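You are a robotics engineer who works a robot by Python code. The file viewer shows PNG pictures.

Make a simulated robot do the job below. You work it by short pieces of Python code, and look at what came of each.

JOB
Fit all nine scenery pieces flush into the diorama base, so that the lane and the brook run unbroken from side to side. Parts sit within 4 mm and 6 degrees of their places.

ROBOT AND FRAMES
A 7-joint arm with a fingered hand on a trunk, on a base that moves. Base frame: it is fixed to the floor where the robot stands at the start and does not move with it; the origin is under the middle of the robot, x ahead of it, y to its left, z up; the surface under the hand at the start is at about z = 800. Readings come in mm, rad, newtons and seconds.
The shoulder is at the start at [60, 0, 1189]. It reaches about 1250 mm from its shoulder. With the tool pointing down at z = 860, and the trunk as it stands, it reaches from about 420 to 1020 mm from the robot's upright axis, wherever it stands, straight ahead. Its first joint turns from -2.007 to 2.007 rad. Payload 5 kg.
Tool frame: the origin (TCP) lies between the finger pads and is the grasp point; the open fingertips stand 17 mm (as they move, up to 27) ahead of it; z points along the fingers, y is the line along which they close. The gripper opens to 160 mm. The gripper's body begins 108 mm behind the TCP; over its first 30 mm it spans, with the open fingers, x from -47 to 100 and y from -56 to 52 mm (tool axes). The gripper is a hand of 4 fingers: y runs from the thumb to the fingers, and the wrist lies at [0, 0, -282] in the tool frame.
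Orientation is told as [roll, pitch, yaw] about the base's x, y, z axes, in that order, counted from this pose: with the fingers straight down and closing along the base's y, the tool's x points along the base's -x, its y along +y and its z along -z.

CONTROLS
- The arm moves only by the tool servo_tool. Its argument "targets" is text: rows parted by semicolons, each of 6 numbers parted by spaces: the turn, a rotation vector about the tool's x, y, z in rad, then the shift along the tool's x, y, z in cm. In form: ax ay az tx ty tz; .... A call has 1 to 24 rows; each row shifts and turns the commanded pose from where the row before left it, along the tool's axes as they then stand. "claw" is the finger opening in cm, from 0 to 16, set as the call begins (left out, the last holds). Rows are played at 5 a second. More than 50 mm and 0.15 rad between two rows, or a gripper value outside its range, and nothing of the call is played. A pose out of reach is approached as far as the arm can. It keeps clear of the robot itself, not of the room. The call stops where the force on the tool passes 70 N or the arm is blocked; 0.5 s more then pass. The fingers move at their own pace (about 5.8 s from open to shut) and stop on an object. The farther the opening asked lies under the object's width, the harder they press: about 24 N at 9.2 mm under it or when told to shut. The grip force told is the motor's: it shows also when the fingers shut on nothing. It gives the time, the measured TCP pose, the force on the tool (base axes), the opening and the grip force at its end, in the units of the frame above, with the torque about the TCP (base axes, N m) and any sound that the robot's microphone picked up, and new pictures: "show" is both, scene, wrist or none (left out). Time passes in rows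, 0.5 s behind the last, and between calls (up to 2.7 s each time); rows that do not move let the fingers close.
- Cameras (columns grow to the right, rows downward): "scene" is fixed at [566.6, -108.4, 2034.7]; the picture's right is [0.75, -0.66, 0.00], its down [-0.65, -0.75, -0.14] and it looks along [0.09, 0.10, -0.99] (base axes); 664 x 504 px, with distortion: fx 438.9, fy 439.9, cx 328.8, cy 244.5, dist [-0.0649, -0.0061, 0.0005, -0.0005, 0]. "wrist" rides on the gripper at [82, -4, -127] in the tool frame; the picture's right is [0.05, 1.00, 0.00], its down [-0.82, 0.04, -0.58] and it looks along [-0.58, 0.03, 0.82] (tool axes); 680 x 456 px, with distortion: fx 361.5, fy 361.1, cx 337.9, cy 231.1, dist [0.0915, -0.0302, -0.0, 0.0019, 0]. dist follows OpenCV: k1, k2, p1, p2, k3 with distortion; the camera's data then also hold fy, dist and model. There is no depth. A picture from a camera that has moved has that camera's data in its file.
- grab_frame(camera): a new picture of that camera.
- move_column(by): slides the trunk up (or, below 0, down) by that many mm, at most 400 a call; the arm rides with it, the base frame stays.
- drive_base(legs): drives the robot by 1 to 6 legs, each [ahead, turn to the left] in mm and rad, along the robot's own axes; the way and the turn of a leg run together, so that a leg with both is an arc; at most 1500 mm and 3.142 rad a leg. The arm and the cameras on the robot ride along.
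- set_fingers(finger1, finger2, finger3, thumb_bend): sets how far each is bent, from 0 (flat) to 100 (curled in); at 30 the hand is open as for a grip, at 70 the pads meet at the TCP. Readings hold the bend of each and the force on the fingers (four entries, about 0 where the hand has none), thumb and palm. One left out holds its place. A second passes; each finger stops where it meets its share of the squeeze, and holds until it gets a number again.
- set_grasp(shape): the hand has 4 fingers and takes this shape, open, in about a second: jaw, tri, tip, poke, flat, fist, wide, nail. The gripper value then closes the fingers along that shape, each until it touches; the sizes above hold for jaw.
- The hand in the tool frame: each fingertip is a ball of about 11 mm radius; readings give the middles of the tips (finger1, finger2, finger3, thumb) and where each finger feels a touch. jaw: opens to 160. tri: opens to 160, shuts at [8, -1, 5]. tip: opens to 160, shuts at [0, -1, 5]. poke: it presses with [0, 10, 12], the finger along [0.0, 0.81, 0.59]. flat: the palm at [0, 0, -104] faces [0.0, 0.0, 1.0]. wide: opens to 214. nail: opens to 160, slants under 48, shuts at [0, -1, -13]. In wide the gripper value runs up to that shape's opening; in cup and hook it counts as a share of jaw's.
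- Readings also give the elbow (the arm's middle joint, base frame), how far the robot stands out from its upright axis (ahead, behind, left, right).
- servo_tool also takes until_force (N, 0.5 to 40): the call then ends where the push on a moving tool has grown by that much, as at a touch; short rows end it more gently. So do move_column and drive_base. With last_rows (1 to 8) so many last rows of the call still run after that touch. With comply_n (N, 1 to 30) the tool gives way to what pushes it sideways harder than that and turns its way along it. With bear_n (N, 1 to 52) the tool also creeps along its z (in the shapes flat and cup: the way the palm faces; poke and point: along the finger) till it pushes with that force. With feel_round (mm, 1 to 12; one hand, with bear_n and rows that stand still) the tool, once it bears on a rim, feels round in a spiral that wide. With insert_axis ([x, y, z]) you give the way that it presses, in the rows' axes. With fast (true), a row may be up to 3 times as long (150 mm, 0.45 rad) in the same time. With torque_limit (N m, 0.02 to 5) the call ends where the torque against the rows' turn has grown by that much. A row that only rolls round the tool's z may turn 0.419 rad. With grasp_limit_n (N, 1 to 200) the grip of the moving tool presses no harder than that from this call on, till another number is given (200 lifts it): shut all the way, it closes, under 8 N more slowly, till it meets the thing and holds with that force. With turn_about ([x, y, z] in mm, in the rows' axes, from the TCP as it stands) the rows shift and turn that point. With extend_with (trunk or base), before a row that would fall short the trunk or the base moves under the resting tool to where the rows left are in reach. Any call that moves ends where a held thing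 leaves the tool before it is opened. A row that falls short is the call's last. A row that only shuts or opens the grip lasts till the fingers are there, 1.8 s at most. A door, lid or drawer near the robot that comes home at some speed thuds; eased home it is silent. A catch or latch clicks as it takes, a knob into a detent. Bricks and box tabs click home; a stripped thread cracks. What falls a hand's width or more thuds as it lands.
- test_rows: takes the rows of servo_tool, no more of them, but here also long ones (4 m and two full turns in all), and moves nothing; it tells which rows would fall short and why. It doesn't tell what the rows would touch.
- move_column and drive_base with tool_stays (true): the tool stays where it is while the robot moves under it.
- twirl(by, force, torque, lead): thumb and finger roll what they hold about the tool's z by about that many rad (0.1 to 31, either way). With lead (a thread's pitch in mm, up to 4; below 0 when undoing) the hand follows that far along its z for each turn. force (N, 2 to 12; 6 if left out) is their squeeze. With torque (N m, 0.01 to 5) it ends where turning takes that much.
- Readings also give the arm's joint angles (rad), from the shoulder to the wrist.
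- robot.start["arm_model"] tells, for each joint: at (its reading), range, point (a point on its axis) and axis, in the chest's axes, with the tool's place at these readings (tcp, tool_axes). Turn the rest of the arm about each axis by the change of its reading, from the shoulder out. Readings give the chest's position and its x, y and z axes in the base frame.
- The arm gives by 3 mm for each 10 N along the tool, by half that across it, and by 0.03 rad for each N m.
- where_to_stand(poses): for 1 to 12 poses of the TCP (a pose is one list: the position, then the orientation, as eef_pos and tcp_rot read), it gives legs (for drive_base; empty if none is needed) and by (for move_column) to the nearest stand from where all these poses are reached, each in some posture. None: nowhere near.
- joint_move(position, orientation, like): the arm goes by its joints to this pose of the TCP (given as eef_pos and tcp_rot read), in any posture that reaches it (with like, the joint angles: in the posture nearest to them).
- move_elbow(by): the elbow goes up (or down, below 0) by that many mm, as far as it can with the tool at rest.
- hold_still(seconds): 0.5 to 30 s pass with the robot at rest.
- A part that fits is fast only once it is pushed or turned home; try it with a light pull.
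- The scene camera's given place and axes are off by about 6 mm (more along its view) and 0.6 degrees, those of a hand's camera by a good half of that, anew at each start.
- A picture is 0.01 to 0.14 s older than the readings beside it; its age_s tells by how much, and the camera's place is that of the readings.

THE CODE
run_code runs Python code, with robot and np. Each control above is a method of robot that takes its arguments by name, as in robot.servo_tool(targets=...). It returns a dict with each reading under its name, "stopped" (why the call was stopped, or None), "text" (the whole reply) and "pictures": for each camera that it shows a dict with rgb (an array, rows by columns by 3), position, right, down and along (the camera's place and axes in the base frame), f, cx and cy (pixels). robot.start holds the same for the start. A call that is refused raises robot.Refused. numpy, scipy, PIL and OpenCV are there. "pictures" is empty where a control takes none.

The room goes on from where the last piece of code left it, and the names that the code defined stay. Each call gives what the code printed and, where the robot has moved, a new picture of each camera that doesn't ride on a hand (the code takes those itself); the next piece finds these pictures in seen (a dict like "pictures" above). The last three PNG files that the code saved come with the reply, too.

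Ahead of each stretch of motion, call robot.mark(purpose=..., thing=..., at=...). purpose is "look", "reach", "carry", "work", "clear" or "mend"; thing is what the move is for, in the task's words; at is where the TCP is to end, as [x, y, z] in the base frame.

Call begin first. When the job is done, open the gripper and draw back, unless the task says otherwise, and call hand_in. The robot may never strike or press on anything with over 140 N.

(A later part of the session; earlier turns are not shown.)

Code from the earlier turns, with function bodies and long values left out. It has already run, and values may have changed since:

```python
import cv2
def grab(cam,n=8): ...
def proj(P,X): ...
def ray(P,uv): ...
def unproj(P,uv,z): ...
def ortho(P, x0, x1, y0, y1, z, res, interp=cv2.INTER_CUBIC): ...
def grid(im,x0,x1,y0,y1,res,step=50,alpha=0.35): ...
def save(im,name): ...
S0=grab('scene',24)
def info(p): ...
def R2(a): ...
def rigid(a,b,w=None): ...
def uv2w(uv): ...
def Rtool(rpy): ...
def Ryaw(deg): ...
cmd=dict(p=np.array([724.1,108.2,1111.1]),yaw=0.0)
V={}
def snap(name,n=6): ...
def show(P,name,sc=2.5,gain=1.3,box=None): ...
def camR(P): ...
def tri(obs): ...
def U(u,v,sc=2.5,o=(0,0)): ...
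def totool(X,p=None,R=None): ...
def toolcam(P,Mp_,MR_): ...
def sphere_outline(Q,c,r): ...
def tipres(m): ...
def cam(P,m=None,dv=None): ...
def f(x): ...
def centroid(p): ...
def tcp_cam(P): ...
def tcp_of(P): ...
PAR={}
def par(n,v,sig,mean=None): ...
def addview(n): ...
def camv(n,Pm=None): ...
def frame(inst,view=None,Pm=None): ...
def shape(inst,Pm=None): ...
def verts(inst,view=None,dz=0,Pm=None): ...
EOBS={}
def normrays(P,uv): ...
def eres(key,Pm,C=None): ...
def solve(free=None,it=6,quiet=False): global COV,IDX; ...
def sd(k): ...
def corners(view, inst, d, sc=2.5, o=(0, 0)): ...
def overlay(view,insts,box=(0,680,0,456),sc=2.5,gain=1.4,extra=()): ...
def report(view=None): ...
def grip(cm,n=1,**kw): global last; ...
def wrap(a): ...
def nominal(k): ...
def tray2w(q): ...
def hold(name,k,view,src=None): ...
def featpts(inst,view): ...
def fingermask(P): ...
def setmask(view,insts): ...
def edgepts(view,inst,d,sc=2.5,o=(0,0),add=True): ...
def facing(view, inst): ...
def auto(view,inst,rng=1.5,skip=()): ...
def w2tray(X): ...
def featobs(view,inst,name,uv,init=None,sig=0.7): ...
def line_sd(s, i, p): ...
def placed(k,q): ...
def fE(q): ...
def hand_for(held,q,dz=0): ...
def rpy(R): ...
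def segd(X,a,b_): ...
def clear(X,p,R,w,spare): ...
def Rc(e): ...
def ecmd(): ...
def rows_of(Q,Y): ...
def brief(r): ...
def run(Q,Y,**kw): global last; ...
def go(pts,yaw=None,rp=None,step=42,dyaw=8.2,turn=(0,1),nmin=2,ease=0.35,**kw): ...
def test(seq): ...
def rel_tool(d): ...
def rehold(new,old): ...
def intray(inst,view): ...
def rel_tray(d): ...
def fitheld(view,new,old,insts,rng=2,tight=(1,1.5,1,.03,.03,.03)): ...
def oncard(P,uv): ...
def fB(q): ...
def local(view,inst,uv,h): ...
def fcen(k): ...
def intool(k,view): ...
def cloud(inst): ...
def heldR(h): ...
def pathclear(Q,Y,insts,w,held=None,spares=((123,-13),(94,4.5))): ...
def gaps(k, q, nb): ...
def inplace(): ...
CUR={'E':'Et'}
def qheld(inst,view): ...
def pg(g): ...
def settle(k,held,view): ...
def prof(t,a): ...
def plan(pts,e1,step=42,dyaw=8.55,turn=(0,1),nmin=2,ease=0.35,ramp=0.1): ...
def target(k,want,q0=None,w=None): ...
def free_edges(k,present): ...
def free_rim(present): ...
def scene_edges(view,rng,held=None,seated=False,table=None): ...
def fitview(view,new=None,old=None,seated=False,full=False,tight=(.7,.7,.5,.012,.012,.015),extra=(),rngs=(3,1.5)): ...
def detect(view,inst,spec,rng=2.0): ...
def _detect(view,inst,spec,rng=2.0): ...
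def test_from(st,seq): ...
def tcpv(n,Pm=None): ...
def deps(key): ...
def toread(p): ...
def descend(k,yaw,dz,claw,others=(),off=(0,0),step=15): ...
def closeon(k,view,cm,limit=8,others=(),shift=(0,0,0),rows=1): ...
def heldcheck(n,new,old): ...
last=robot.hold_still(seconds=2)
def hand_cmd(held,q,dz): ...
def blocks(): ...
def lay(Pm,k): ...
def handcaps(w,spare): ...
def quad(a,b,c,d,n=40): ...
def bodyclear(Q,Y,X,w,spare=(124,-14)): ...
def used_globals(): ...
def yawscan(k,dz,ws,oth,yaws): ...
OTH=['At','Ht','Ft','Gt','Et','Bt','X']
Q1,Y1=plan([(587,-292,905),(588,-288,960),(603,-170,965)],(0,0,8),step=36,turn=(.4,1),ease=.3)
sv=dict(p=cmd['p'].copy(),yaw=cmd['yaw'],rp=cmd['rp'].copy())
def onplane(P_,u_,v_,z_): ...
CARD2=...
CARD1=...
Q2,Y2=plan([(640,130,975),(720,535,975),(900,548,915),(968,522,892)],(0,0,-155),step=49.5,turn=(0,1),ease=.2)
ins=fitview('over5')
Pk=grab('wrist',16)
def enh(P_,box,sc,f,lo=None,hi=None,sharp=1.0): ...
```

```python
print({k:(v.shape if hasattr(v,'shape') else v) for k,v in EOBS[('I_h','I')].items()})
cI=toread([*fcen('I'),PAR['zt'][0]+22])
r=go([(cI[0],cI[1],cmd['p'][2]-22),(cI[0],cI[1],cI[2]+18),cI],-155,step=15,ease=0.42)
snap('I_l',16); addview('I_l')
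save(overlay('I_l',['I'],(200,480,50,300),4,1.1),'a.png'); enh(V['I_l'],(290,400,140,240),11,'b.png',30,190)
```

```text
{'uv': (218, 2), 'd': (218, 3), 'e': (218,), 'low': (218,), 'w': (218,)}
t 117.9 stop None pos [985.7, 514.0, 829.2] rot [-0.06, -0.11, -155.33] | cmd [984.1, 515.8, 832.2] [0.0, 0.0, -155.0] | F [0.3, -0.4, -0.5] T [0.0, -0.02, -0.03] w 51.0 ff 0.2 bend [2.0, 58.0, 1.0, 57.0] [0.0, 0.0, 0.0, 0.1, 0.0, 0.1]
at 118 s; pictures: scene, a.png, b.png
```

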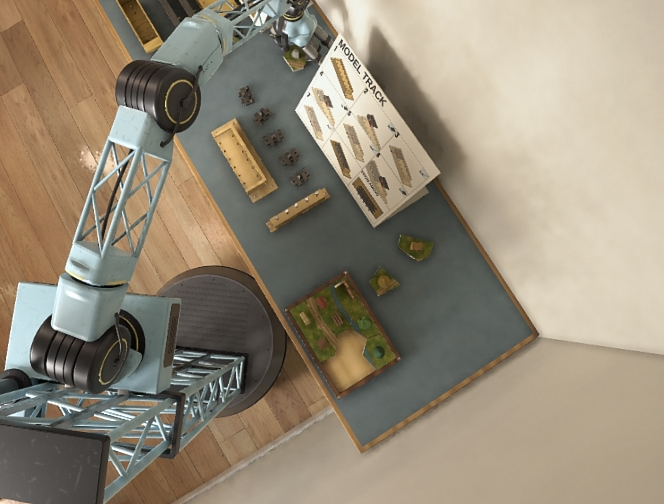

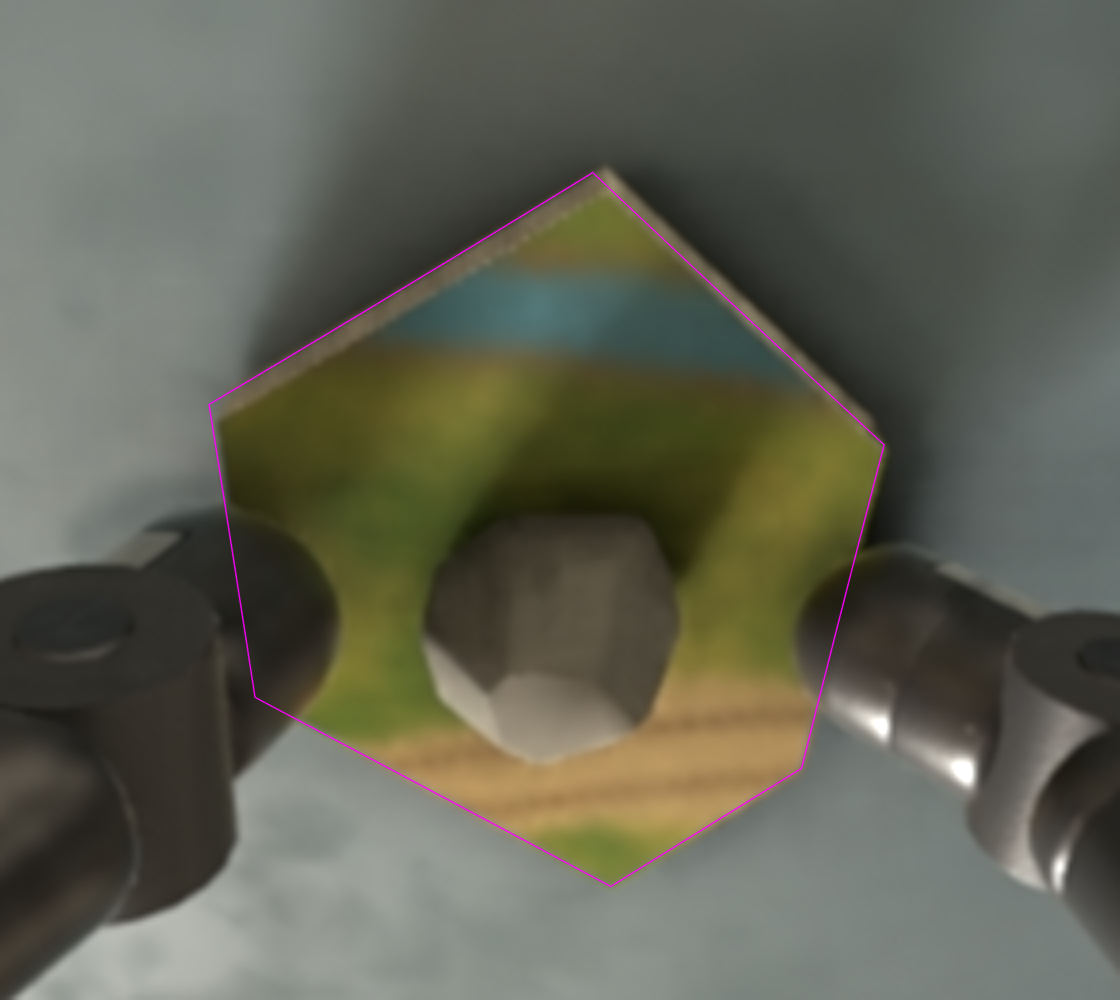

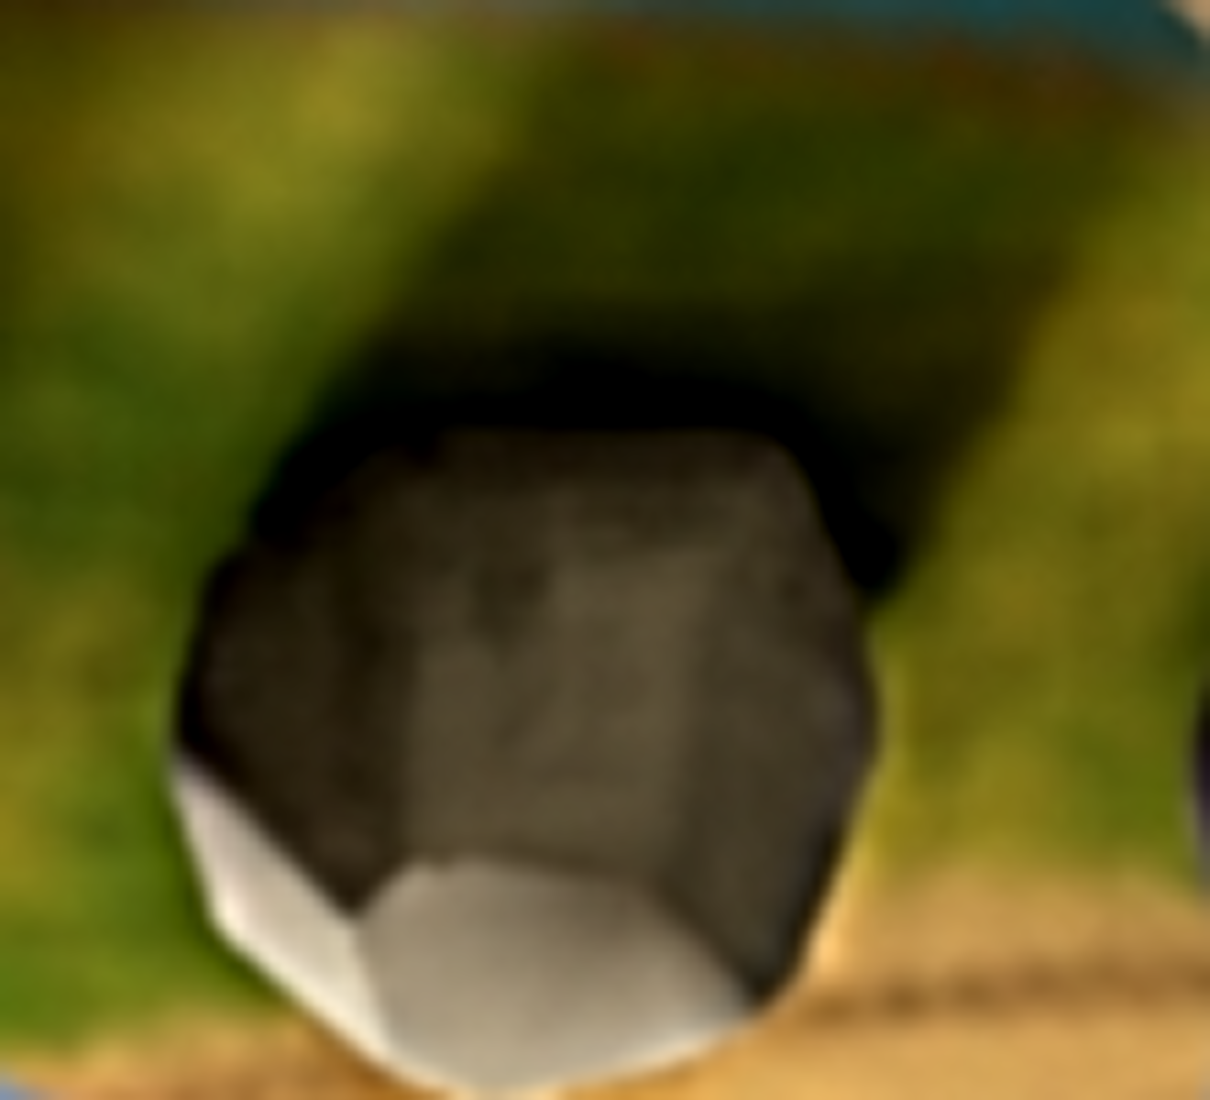

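```python
def dropedge(view,inst,es):
    o_=EOBS[(view,inst)]; m_=~np.isin(o_['e'],es); EOBS[(view,inst)]={k_:v_[m_] for k_,v_ in o_.items()}
def addpts(view,inst,d,sc,o,w=2.):
    uv_=[U(*q_,sc,o) for i_,qs in d.items() for q_ in qs]; e_=[i_ for i_,qs in d.items() for q_ in qs]
    n_=dict(uv=np.array(uv_),d=normrays(V[view],uv_),e=np.array(e_),low=np.zeros(len(e_)),w=np.full(len(e_),w))
    o_=EOBS.get((view,inst)); EOBS[(view,inst)]=n_ if o_ is None else {k_:np.concatenate([o_[k_],n_[k_]]) for k_ in n_}
print(np.unique(EOBS[('I_h','I')]['w'].round(2)))
dropedge('I_h','I',[0,5]); addpts('I_h','I',{5:[(225,409),(312,353),(467,255),(560,193),(680,112)],0:[(700,115),(800,222),(940,375),(1005,443)]},6,(260,20),1.)
solve(['s:I','p:I','v:I_h'],quiet=True); setmask('I_l',['I'])
for g_ in (2,1.2): auto('I_l','I',g_); solve(['v:I_l','v:I_h','p:I','s:I'],quiet=True)
solve(it=2); report(['I_h','I_l']); print(intool('I','I_l'),info(shape('I')))
save(overlay('I_l',['I'],(220,460,70,290),5,1.3),'a.png')
prs={'Lmid':((212,540),(170,755)),'tL':((440,665),(358,922)),'t2':((495,598),(410,868)),'t3':((750,612),(645,888)),'tR':((875,820),(755,1015)),'farL':((255,780),(213,925)),'Rmid':((988,520),(882,720)),'bR':((868,235),(780,435)),'bNL':((450,235),(445,430)),'bL':((238,405),(212,570)),'far':((595,945),(520,1102))}
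pT,RT=tcpv('I_l'); cW=np.r_[fcen('I'),PAR['zt'][0]]
for n_,(u1,u2) in prs.items():
    Xw,res=tri([(camv('I_h'),[U(*u1,15,(322,95))]),(camv('I_l'),[U(*u2,11,(290,140))])]); print(n_,(((Xw-cW)@RT)*[1,1,-1]).round(1),res)
enh(V['I_l'],(295,385,165,250),13,'b.png',25,120,0.6)
Ps=grab('scene',12); enh(S0 if isinstance(S0,dict) and 'rgb' in S0 else Ps,(278,314,36,72),30,'c.png',30,200,0.8)
```

```text
[0.54 0.56 0.87 0.91 0.97 1.13]
cost 677.0 mount [ 3.5992 -1.3929 -4.7465  0.0063 -0.0046  0.0022] zt [810.] th [8.4] zb [823.8]
('I_h', 'I') 0:-0.14(4) 1:-0.04(47) 2:-0.04(28) 3:0.08(51) 4:-0.12(40) 5:4.27(5)
('I_l', 'I') 0:0.29(54) 1:-0.01(21) 2:-0.00(33) 3:-0.01(57) 4:0.06(14) 5:-0.04(69)
[-1.64 -1.83 19.42] v0<108> 44.9 v1<126> 45.4 v2<136> 31.9 v3<105> 55.8 v4<125> 39.5 v5<120> 47.8
Lmid [  1.8 -14.8  15.4] [0.1, 0.1]
tL [ 2.1 -6.6 27.2] [0.0, 0.0]
t2 [ 4.6 -4.8 27. ] [0.1, 0.1]
t3 [ 5.1  4.  28.6] [0.0, 0.0]
tR [-4.4  9.6 23.3] [0.5, 0.5]
farL [ -8.5 -12.9  12.6] [0.3, 0.3]
Rmid [ 3.1 14.2 12.5] [0.1, 0.1]
bR [9.7 9.9 0.5] [0.0, 0.0]
bNL [ 7.3 -5.1 -3.8] [0.9, 0.9]
bL [  1.8 -14.    0.2] [0.1, 0.1]
far [-11.    0.3  20.8] [0.2, 0.2]
at 118 s; pictures: a.png, b.png, c.png
```

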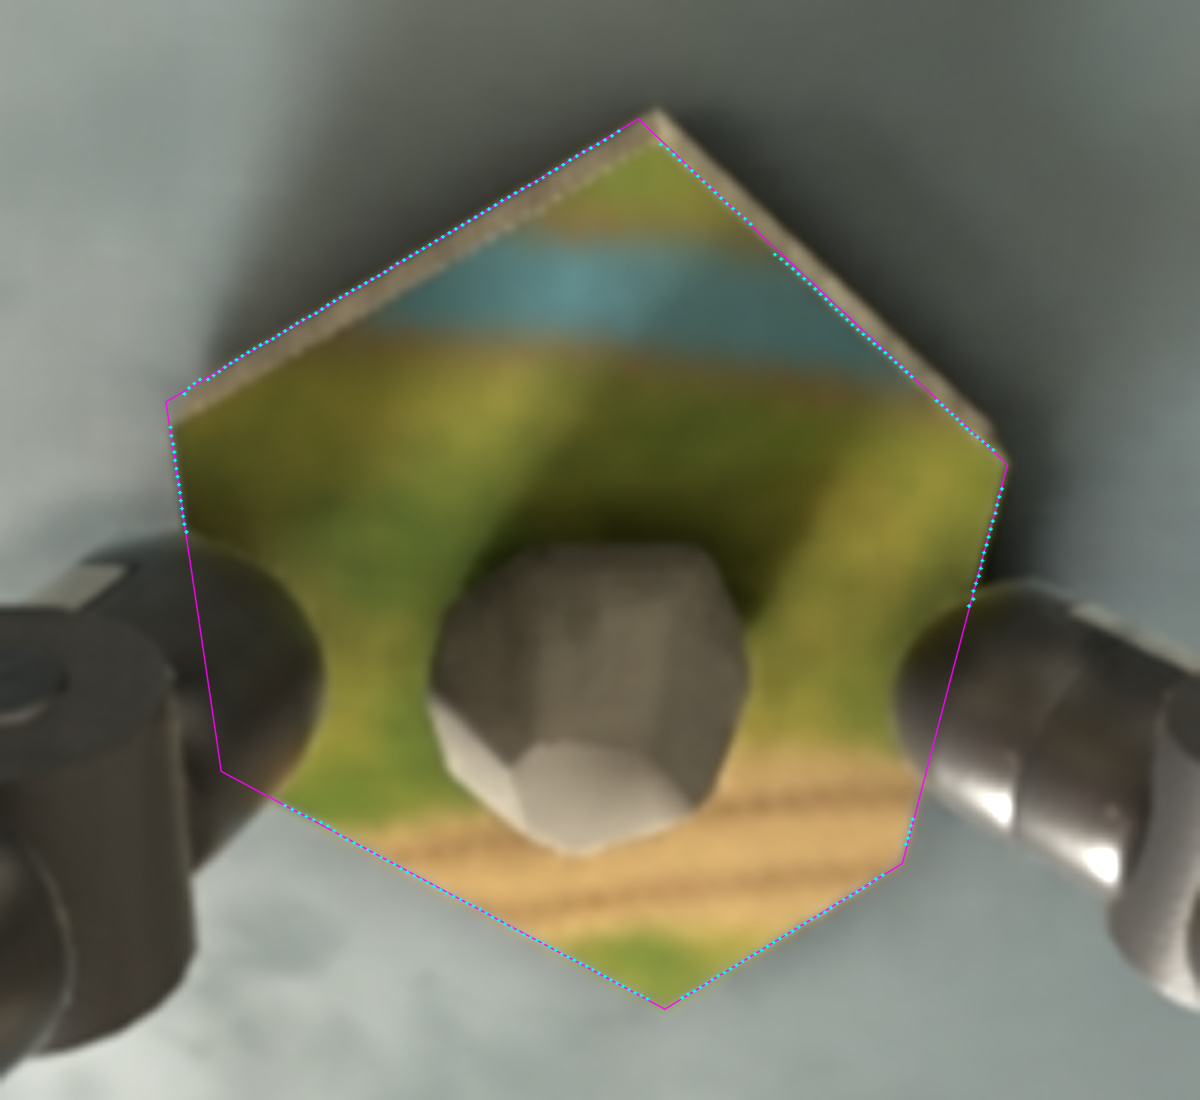

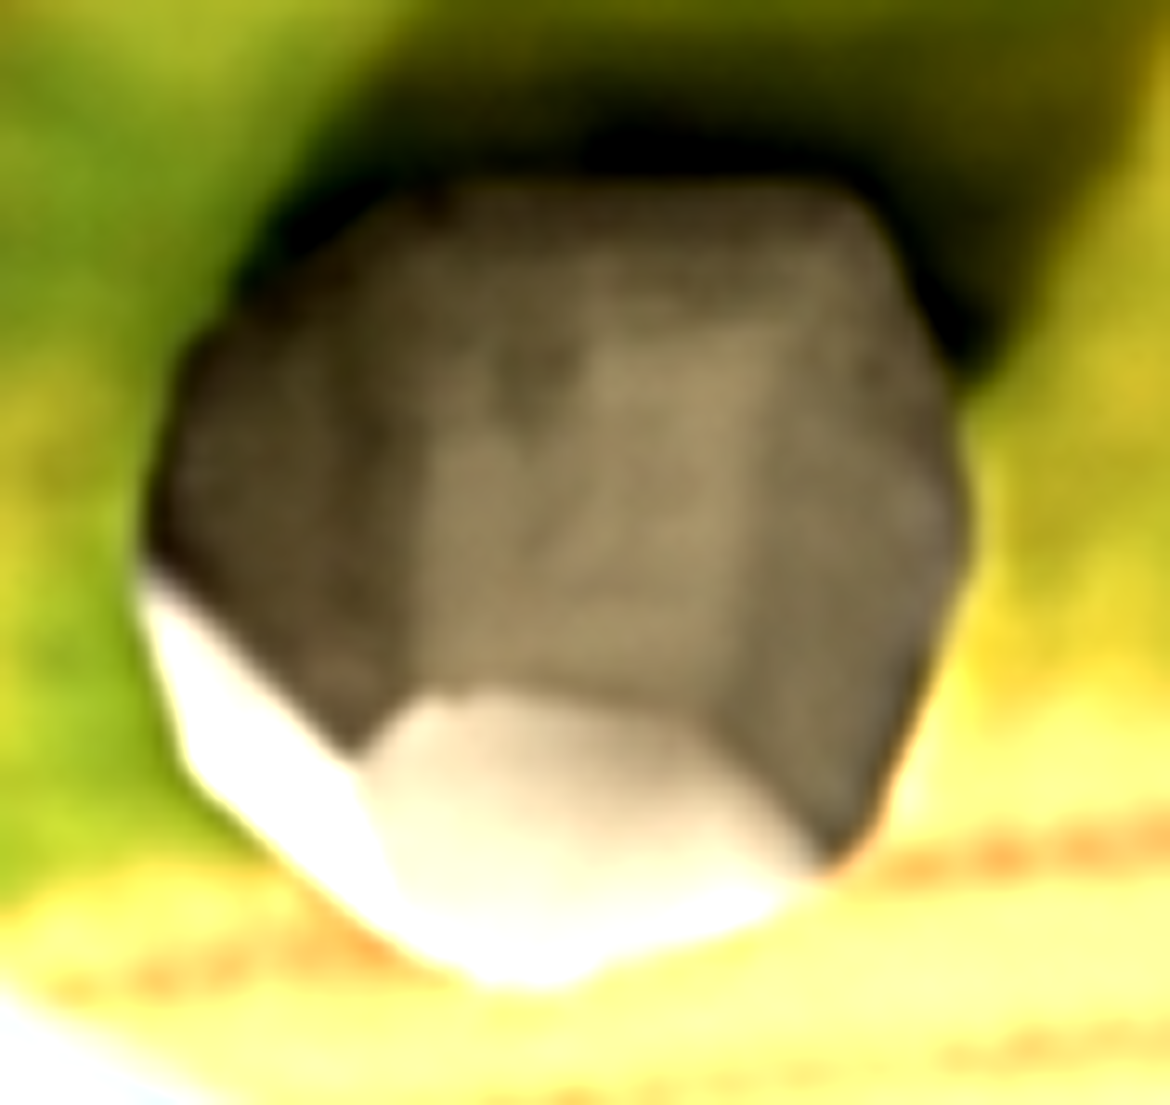

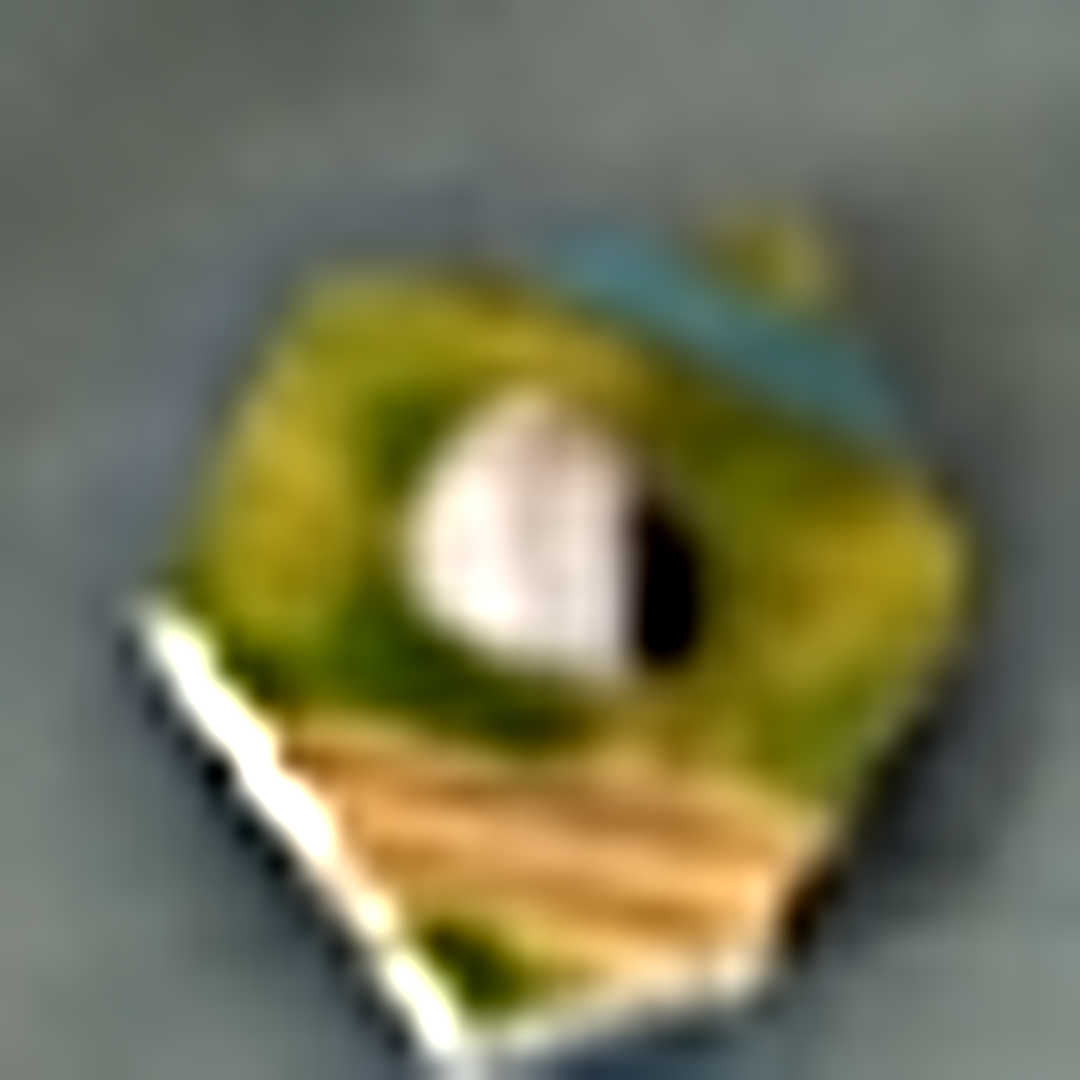

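```python
dropedge('I_l','I',[5]); addpts('I_l','I',{5:[(178,425),(300,354),(420,283),(540,211),(652,145)]},5,(220,70),1.5)
for v_ in list(V):
    if (v_,'I') in EOBS and v_ not in('I_h','I_l'): print('other view',v_,np.unique(EOBS[(v_,'I')]['e']))
solve(['v:I_l','v:I_h','p:I','s:I'],quiet=True); auto('I_l','I',1.0); solve(it=2); report(['I_h','I_l']); print(info(shape('I')))
p=rel_tool([-0.5,-1.0,2.4]); r=go([p],-146,dyaw=5,nmin=3,claw=3.8)
snap('I_l2',8); addview('I_l2'); setmask('I_l2',['I'])
for g_ in (2,1.2): auto('I_l2','I',g_); solve(['v:I_l2'],quiet=True)
report(['I_l2']); print(intool('I','I_l2'))
ROCK={n_:tri([(camv('I_h'),[U(*u1,15,(322,95))]),(camv('I_l'),[U(*u2,11,(290,140))])])[0] for n_,(u1,u2) in prs.items()}
pT,RT=tcpv('I_l2'); print({n_:((ROCK[n_]-pT)@RT).round(1).tolist() for n_ in ('Lmid','farL','Rmid')},last['fingertips'])
save(overlay('I_l2',['I'],(220,460,70,290),5,1.3),'a.png')
```

```text
other view H_h [3 4 5]
other view H_l [3 4 5]
cost 677.0 mount [ 3.5989 -1.391  -4.7477  0.0063 -0.0046  0.0022] zt [810.] th [8.4] zb [823.8]
('I_h', 'I') 0:-0.15(4) 1:-0.04(47) 2:-0.04(28) 3:0.08(51) 4:-0.12(40) 5:4.27(5)
('I_l', 'I') 0:0.27(55) 1:0.00(21) 2:-0.01(33) 3:-0.01(57) 4:0.07(13) 5:-0.05(68)
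v0<108> 44.9 v1<126> 45.4 v2<136> 31.9 v3<105> 55.8 v4<125> 39.5 v5<120> 47.7
t 118.9 stop None pos [985.2, 516.5, 828.2] rot [0.06, -0.11, -146.16] | cmd [983.2, 516.5, 829.8] [0.0, 0.0, -146.0] | F [-0.8, -0.8, 0.8] T [-0.03, 0.01, -0.01] w 39.6 ff 0.0 bend [1.0, 61.0, 4.0, 60.0] [0.1, 0.0, 0.1, 0.0, 0.3, 0.0]
('I_l2', 'I') 0:0.78(29) 1:0.19(11) 2:-0.15(33) 3:-0.11(47) 4:0.33(23) 5:-0.20(72)
[-1.1  -0.09 18.03]
{'Lmid': [2.9, -14.3, 2.7], 'farL': [-7.4, -14.2, 5.4], 'Rmid': [-0.3, 14.5, 5.7]} [[30.4, 124.7, -15.8], [0.7, 27.7, 5.7], [-30.0, 121.6, -11.4], [0.0, -32.9, 3.7]]
at 119 s; pictures: scene, a.png
```

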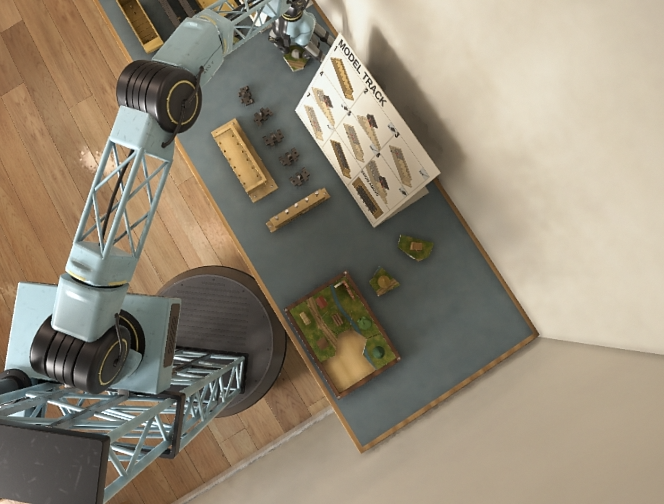

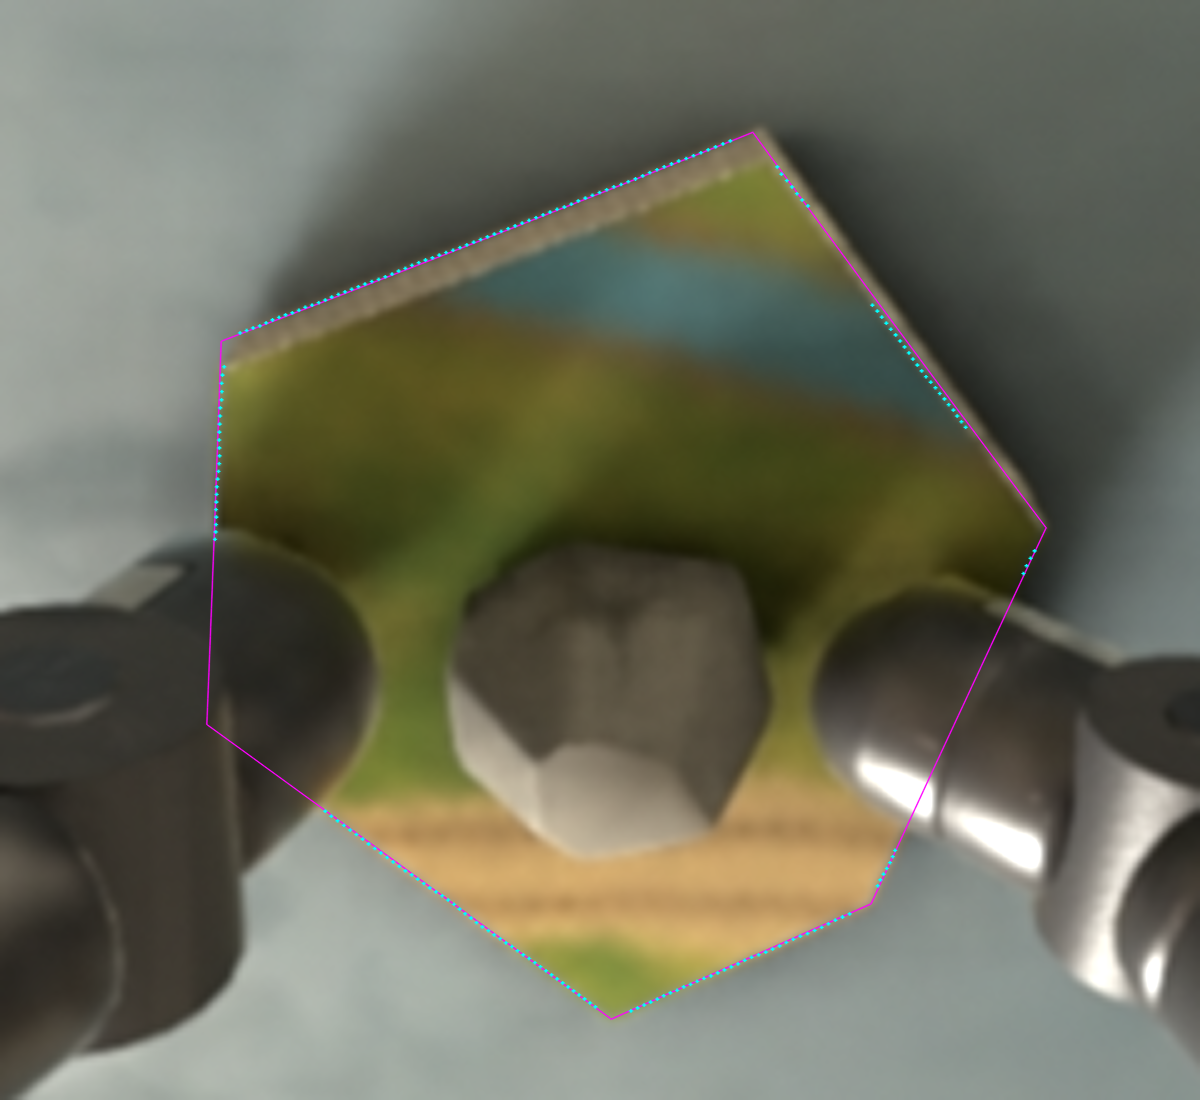

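```python
for v_ in ('H_h','H_l'): EOBS.pop((v_,'I'))
dropedge('I_l','I',[5]); dropedge('I_l2','I',[5]); addpts('I_l','I',{5:[(178,425),(300,354),(420,283),(540,211),(652,145)]},5,(220,70),1.5)
solve(['v:I_l','v:I_l2','v:I_h','p:I','s:I'],quiet=True); solve(['v:I_l','v:I_l2','v:I_h','p:I','s:I'],quiet=True); report(['I_h','I_l','I_l2'])
for v_ in ('I_l','I_l2'): auto(v_,'I',1.2)
solve(it=2); report(['I_h','I_l','I_l2']); print(info(shape('I')),intool('I','I_l2'))
save(overlay('I_l2',['I'],(220,460,70,290),5,1.3),'a.png')
closeon('I','I_l2',1.9,limit=7,shift=(-0.8,0,-2.2),rows=6)
```

```text
('I_h', 'I') 0:-0.22(4) 1:-0.03(47) 2:0.02(28) 3:0.04(51) 4:-0.07(40) 5:0.52(5)
('I_l', 'I') 0:-0.14(55) 1:-0.01(21) 2:0.10(33) 3:0.02(57) 4:-0.05(13) 5:0.48(5)
('I_l2', 'I') 0:0.01(29) 1:0.09(11) 2:0.02(33) 3:0.00(47) 4:0.08(23)
cost 652.8 mount [ 3.57   -1.3313 -4.7155  0.0064 -0.0044  0.0021] zt [810.] th [8.4] zb [823.8]
('I_h', 'I') 0:-0.24(4) 1:-0.04(47) 2:-0.01(28) 3:0.01(51) 4:-0.06(40) 5:0.01(5)
('I_l', 'I') 0:0.01(51) 1:-0.01(21) 2:0.05(32) 3:-0.03(57) 4:0.03(11) 5:0.02(69)
('I_l2', 'I') 0:0.15(25) 1:0.06(11) 2:0.00(33) 3:0.01(47) 4:0.07(20) 5:-0.01(68)
v0<108> 42.6 v1<126> 45.4 v2<136> 31.9 v3<105> 56.0 v4<125> 36.9 v5<120> 49.7 [-2.45  0.22 18.55]
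t 120.6 stop None pos [985.4, 514.6, 829.6] rot [0.06, -0.11, -146.45] | cmd [982.6, 516.0, 832.0] [0.0, 0.0, -146.0] | F [0.0, 0.1, 0.9] T [0.05, -0.02, 0.02] w 27.2 ff 7.0 bend [15.0, 65.0, 18.0, 63.0] [0.1, 5.5, 0.1, 0.0, 5.3, 0.0]
['mean force: [-0.1, 0.1, 0.09]', 'fingertips: [[29.9, 108.4, -1.9], [0.2, 21.5, 5.6], [-30.1, 106.4, -1.3], [0.1, -25.7, 3.8]]', 'touch: [-, [-0.6, 14.1, 6.1], -, [0.6, -15.4, 6.5]]']
('I_g', 'Ih') 0:0.83(44) 1:-0.14(11) 2:-0.01(34) 3:-0.30(35) 4:0.09(25) 5:-0.15(73)
[-0.50534286 -0.90861814 19.3608942 ] [  1.41639671  -2.85369462 178.58099071]
at 121 s; pictures: scene, a.png, b.png
```

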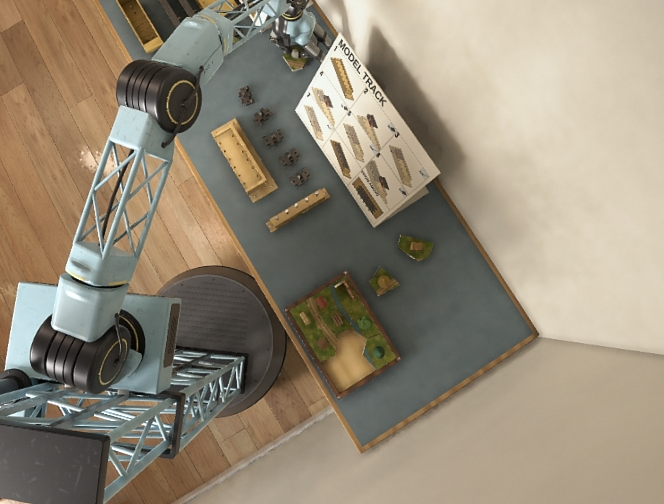

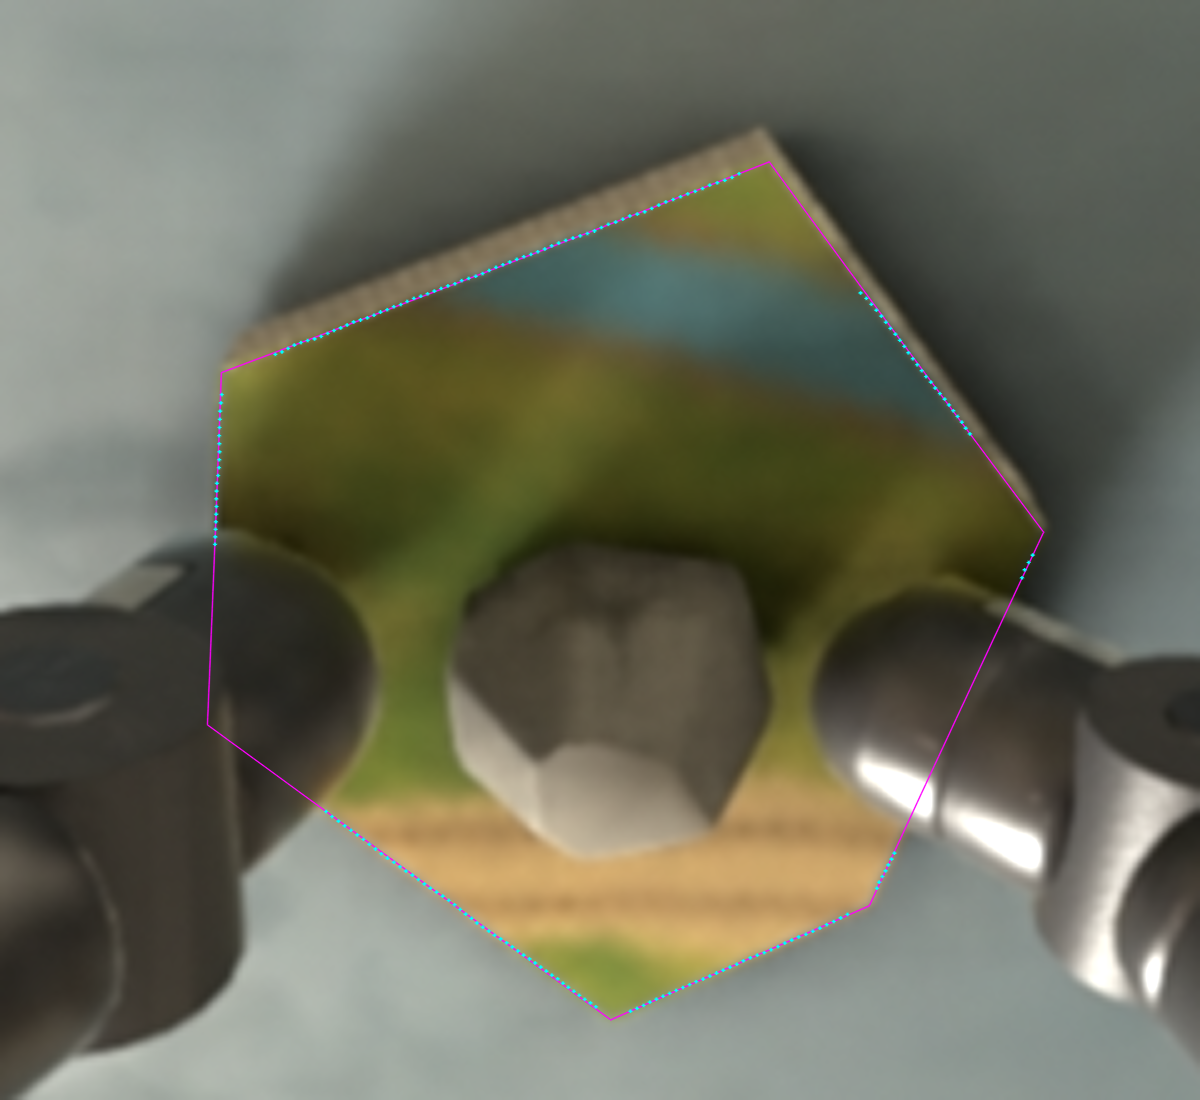

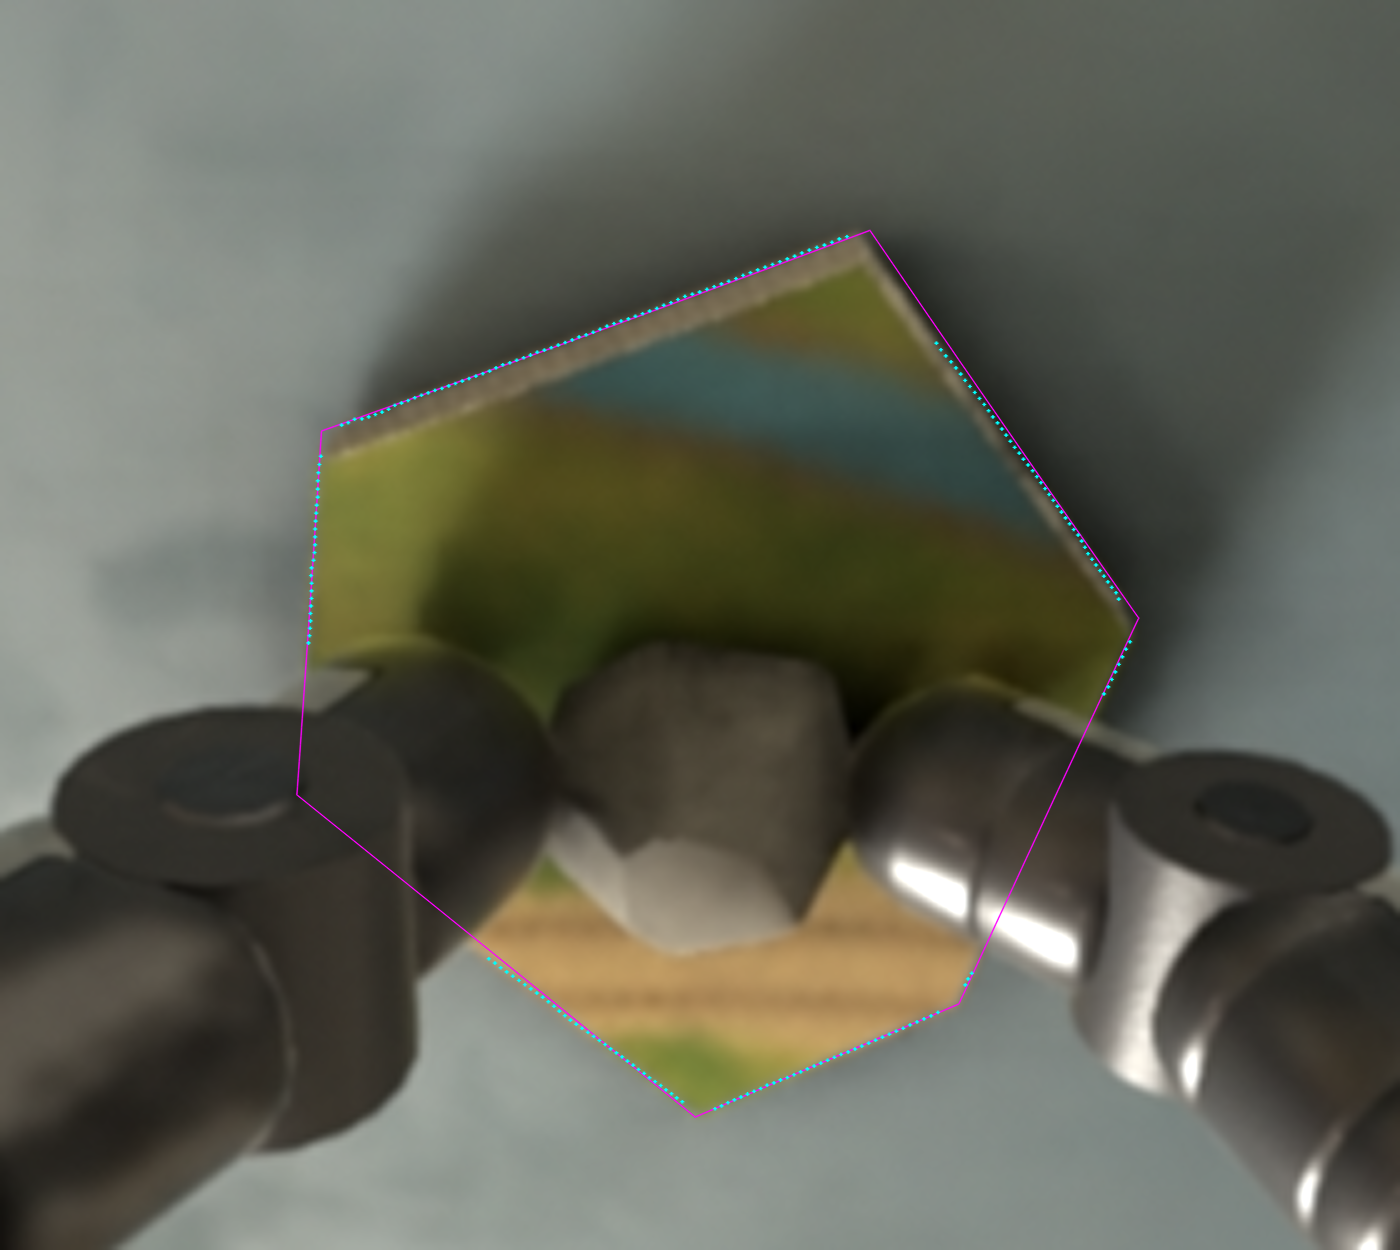

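```python
dropedge('I_g','Ih',[0,5]); addpts('I_g','Ih',{5:[(335,457),(600,362),(855,268)],0:[(868,272),(1000,450),(1122,622)]},5,(200,50),1.5)
for _ in range(2): solve(['p:Ih'],quiet=True)
for g_ in (1.5,1.0): auto('I_g','Ih',g_); solve(['p:Ih'],quiet=True)
report(['I_g']); print(PAR['p:Ih'][:3],np.degrees(PAR['p:Ih'][3:]))
robot.mark(purpose='carry',thing='scenery piece with the rock',at=[541,-231,843])
r=go([cmd['p']+[-2,1,22]],step=9)
snap('I2_g'); fitheld('I2_g','Ih1','Ih',[],tight=(3,3,3,.1,.1,.1))
for g_ in (2,1.5,1.2): auto('I2_g','Ih1',g_); solve(['p:Ih1'],quiet=True)
report(['I2_g']); print(PAR['p:Ih1'][:3],np.degrees(PAR['p:Ih1'][3:])); save(overlay('I2_g',['Ih1'],(200,480,50,300),4,1.3),'b.png')
qI=target('I',dict(A=1,H=0,F=0,G=1)); print(hand_cmd('Ih1',qI,0)); s_=placed('I',qI); print(s_.round(1)); print([np.degrees(np.arctan2(*(s_[(i+1)%6]-s_[i])[::-1])).round(1) for i in range(6)])
```

```text
('I_g', 'Ih') 0:0.05(27) 1:-0.07(9) 2:-0.01(33) 3:-0.00(35) 4:-0.04(21) 5:-0.02(62)
[-2.96257043 -0.90858137 19.88554391] [  0.47954926   0.14673907 179.19126769]
t 121.8 stop None pos [980.9, 518.3, 853.9] rot [0.06, -0.06, -146.45] | cmd [980.6, 517.0, 854.0] [0.0, 0.0, -146.0] | F [0.1, -0.8, -1.0] T [-0.02, -0.01, -0.02] w 26.0 ff 7.1 bend [22.0, 64.0, 27.0, 63.0] [0.1, 5.3, 0.0, 0.1, 5.1, 0.0]
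('I2_g', 'Ih1') 0:0.14(29) 1:-0.02(10) 2:0.00(33) 3:-0.01(34) 4:0.03(21) 5:-0.02(73)
[-2.92218335 -1.25163402 20.51797246] [ -0.37884709   0.42781778 179.09567137]
I target [ -86.15 -163.15] 0.33 {'A': [1.84, 1.77], 'G': [1.54, 1.92], 'F': [0.14, 0.11], 'H': [-0.17, 0.16]}
(array([ 546.62970662, -228.05577234,  844.36757861]), array([  0.37885413,  -0.42781467, 172.10759191]))
[[ -40.7 -172.9]
 [ -72.  -201.8]
 [-116.5 -192.6]
 [-134.5 -166.4]
 [ -98.  -124. ]
 [ -61.3 -127.6]]
[np.float64(-137.2), np.float64(168.3), np.float64(124.5), np.float64(49.3), np.float64(-5.7), np.float64(-65.5)]
at 122 s; pictures: scene, b.png
```

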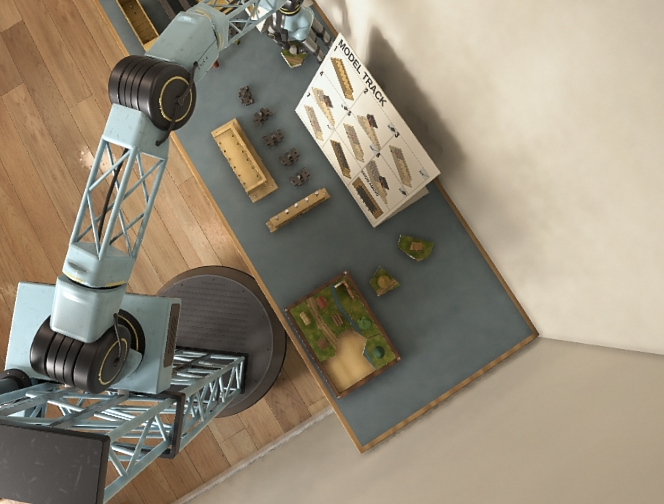

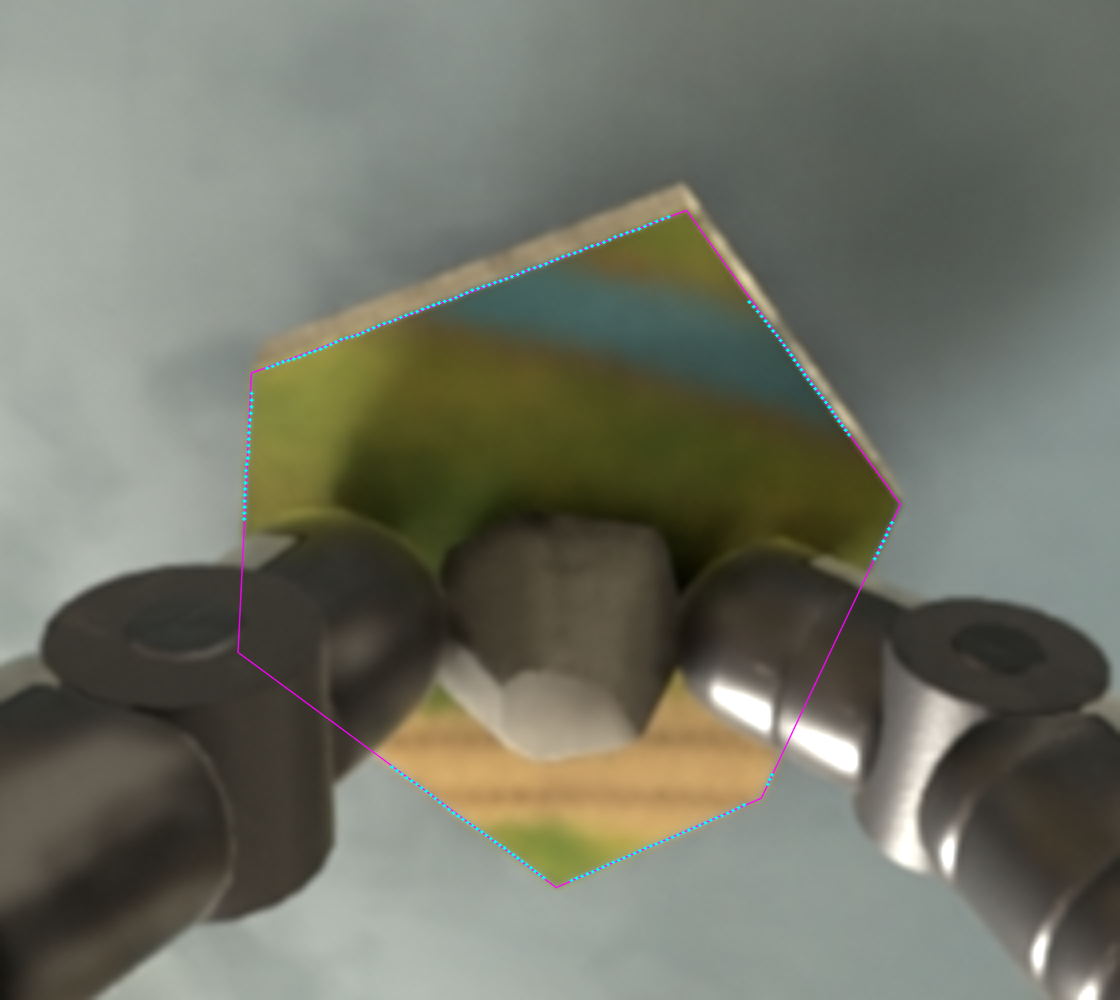

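```python
print({k:(PAR['q:'+k][:2].round(1).tolist(),(PAR['p:'+CUR[k]][:2]-PAR['q:'+k][:2]).round(1).tolist() if k in CUR else None) for k in 'EBFGHAICD'})
qI=target('I',dict(A=1,H=0.5,F=0.5,G=1)); pI,eI=hand_cmd('Ih1',qI,0); eI[2]-=360; print(pI,eI)
Q,Y=plan([(955,542,905),(815,548,965),(720,280,972),(560,-150,965),(545,-226,940)],(0,0,eI[2]),step=49.8,turn=(.35,1),ease=.18)
c1=bodyclear(Q,Y,CARD1,26,(100,2)); c2=bodyclear(Q,Y,CARD2,26,(100,2)); print(len(Q)-1,c1,c2)
m=pathclear(Q,Y,OTH,26,'Ih1'); print(np.c_[Q,Y[:,2]].round(0))
if len(Q)<=25: print(robot.test_rows(targets='; '.join(rows_of(Q,Y)))['text'])
```

```text
{'E': ([-93.8, -27.9], [0.3, 0.7]), 'B': ([-151.7, -41.7], [-0.2, 0.3]), 'F': ([-79.8, -90.3], [0.2, 1.2]), 'G': ([-145.0, -121.1], [-0.8, 1.1]), 'H': ([-24.8, -134.8], [0.2, 2.5]), 'A': ([-33.4, -220.0], [0.7, -0.3]), 'I': ([-87.4, -164.9], None), 'C': ([-100.9, -232.0], None), 'D': ([-153.0, -211.1], None)}
I target [ -86.53 -163.58] 0.34 {'A': [1.8, 1.72], 'G': [1.52, 1.9], 'F': [0.6, 0.57], 'H': [0.36, 0.68]}
[ 546.1819605  -228.41456678  844.36757861] [   0.37885413   -0.42781467 -187.8832227 ]
25 (36.3, 'f3', 0.0) (9.6, 'body', 1.5)
rows 25 {'At': (37.0, 'tile', 25.0), 'Ht': (27.2, 'tile', 25.0), 'Ft': (65.0, 'tile', 25.0), 'Gt': (39.5, 'tile', 25.0), 'Et': (52.1, 'tile', 22.4), 'Bt': (70.9, 'tile', 23.7), 'X': (47.4, 'tile', 21.1)}
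[[ 981.  517.  854. -146.]
 [ 978.  519.  858. -146.]
 [ 970.  525.  871. -146.]
 [ 953.  533.  891. -146.]
 [ 924.  541.  914. -146.]
 [ 882.  545.  936. -146.]
 [ 839.  531.  953. -146.]
 [ 807.  496.  962. -146.]
 [ 783.  453.  967. -146.]
 [ 765.  408.  969. -146.]
 [ 749.  362.  970. -147.]
 [ 732.  316.  970. -150.]
 [ 715.  270.  970. -153.]
 [ 699.  224.  970. -156.]
 [ 682.  178.  970. -159.]
 [ 665.  132.  969. -162.]
 [ 648.   86.  969. -164.]
 [ 631.   40.  968. -167.]
 [ 614.   -6.  967. -170.]
 [ 598.  -52.  964. -173.]
 [ 582.  -99.  961. -176.]
 [ 567. -144.  956. -179.]
 [ 556. -180.  951. -182.]
 [ 550. -206.  946. -184.]
 [ 546. -221.  942. -187.]
 [ 545. -226.  940. -188.]]
at 122 s; pictures: none, as the robot has not moved
```

```python
Q,Y=plan([(950,524,900),(825,524,962),(725,280,972),(560,-150,965),(545,-226,938)],(0,0,eI[2]),step=49.8,turn=(.3,1),ease=.18)
c1=bodyclear(Q,Y,CARD1,26,(100,2)); c2=bodyclear(Q,Y,CARD2,26,(100,2)); print(len(Q)-1,c1,c2)
m=pathclear(Q,Y,OTH,26,'Ih1')
tx=robot.test_rows(targets='; '.join(rows_of(Q,Y)))['text']; print(tx)
if len(Q)<=25 and c1[0]>12 and c2[0]>10 and m>15 and tx.startswith('every'):
    r=run(Q,Y); snap('I_o'); ins=fitview('I_o','Ih2','Ih1',tight=(1,1,1,.03,.03,.03),rngs=(2,1.5)); save(overlay('I_o',ins,sc=2,gain=1.2),'a.png')
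```

```text
24 (32.0, 'f3', 4.4) (12.9, 'body', 1.0)
rows 24 {'At': (35.6, 'tile', 24.0), 'Ht': (25.2, 'tile', 24.0), 'Ft': (63.0, 'tile', 24.0), 'Gt': (37.5, 'tile', 24.0), 'Et': (51.2, 'tile', 21.4), 'Bt': (70.5, 'tile', 22.4), 'X': (47.1, 'tile', 20.1)}
every row is in reach
fingertips at the last pose, as now bent (base frame): [[560.0, -329.0, 937.0], [542.0, -247.0, 933.0], [502.0, -315.0, 935.0], [548.0, -199.0, 935.0]]
t 127.1 stop None pos [544.5, -226.3, 938.9] rot [0.23, 0.11, 171.94] | cmd [545.0, -226.0, 938.0] [0.0, 0.0, -187.88] | F [0.0, 0.0, -0.8] T [0.0, -0.01, 0.02] w 26.0 ff 7.5 bend [23.0, 64.0, 27.0, 63.0] [0.1, 5.2, 0.0, 0.0, 5.1, 0.0]
('I_o', 'Ht') 1:-0.30(42)
('I_o', 'At') 2:0.10(54) 3:0.25(40)
('I_o', 'out') 1:0.44(138) 2:0.27(4) 3:-0.50(139)
('I_o', 'in') 1:0.49(75)
('I_o', 'Ih2') 1:0.05(12) 2:-0.04(33) 3:0.05(33) 4:0.03(19) 5:-0.00(73)
(array([ -87.51672119, -160.90076605,   94.46972429]), array([ 0.33639548, -0.42420078, -0.02840104])) {'A': [4.26, 4.45], 'G': [-1.18, -0.44], 'F': [-2.06, -1.86], 'H': [-0.01, 0.63]}
tcp-cmd in tray axes [0.33 1.03 0.73] [  0.33   0.15 359.81]
at 127 s; pictures: scene, a.png
```

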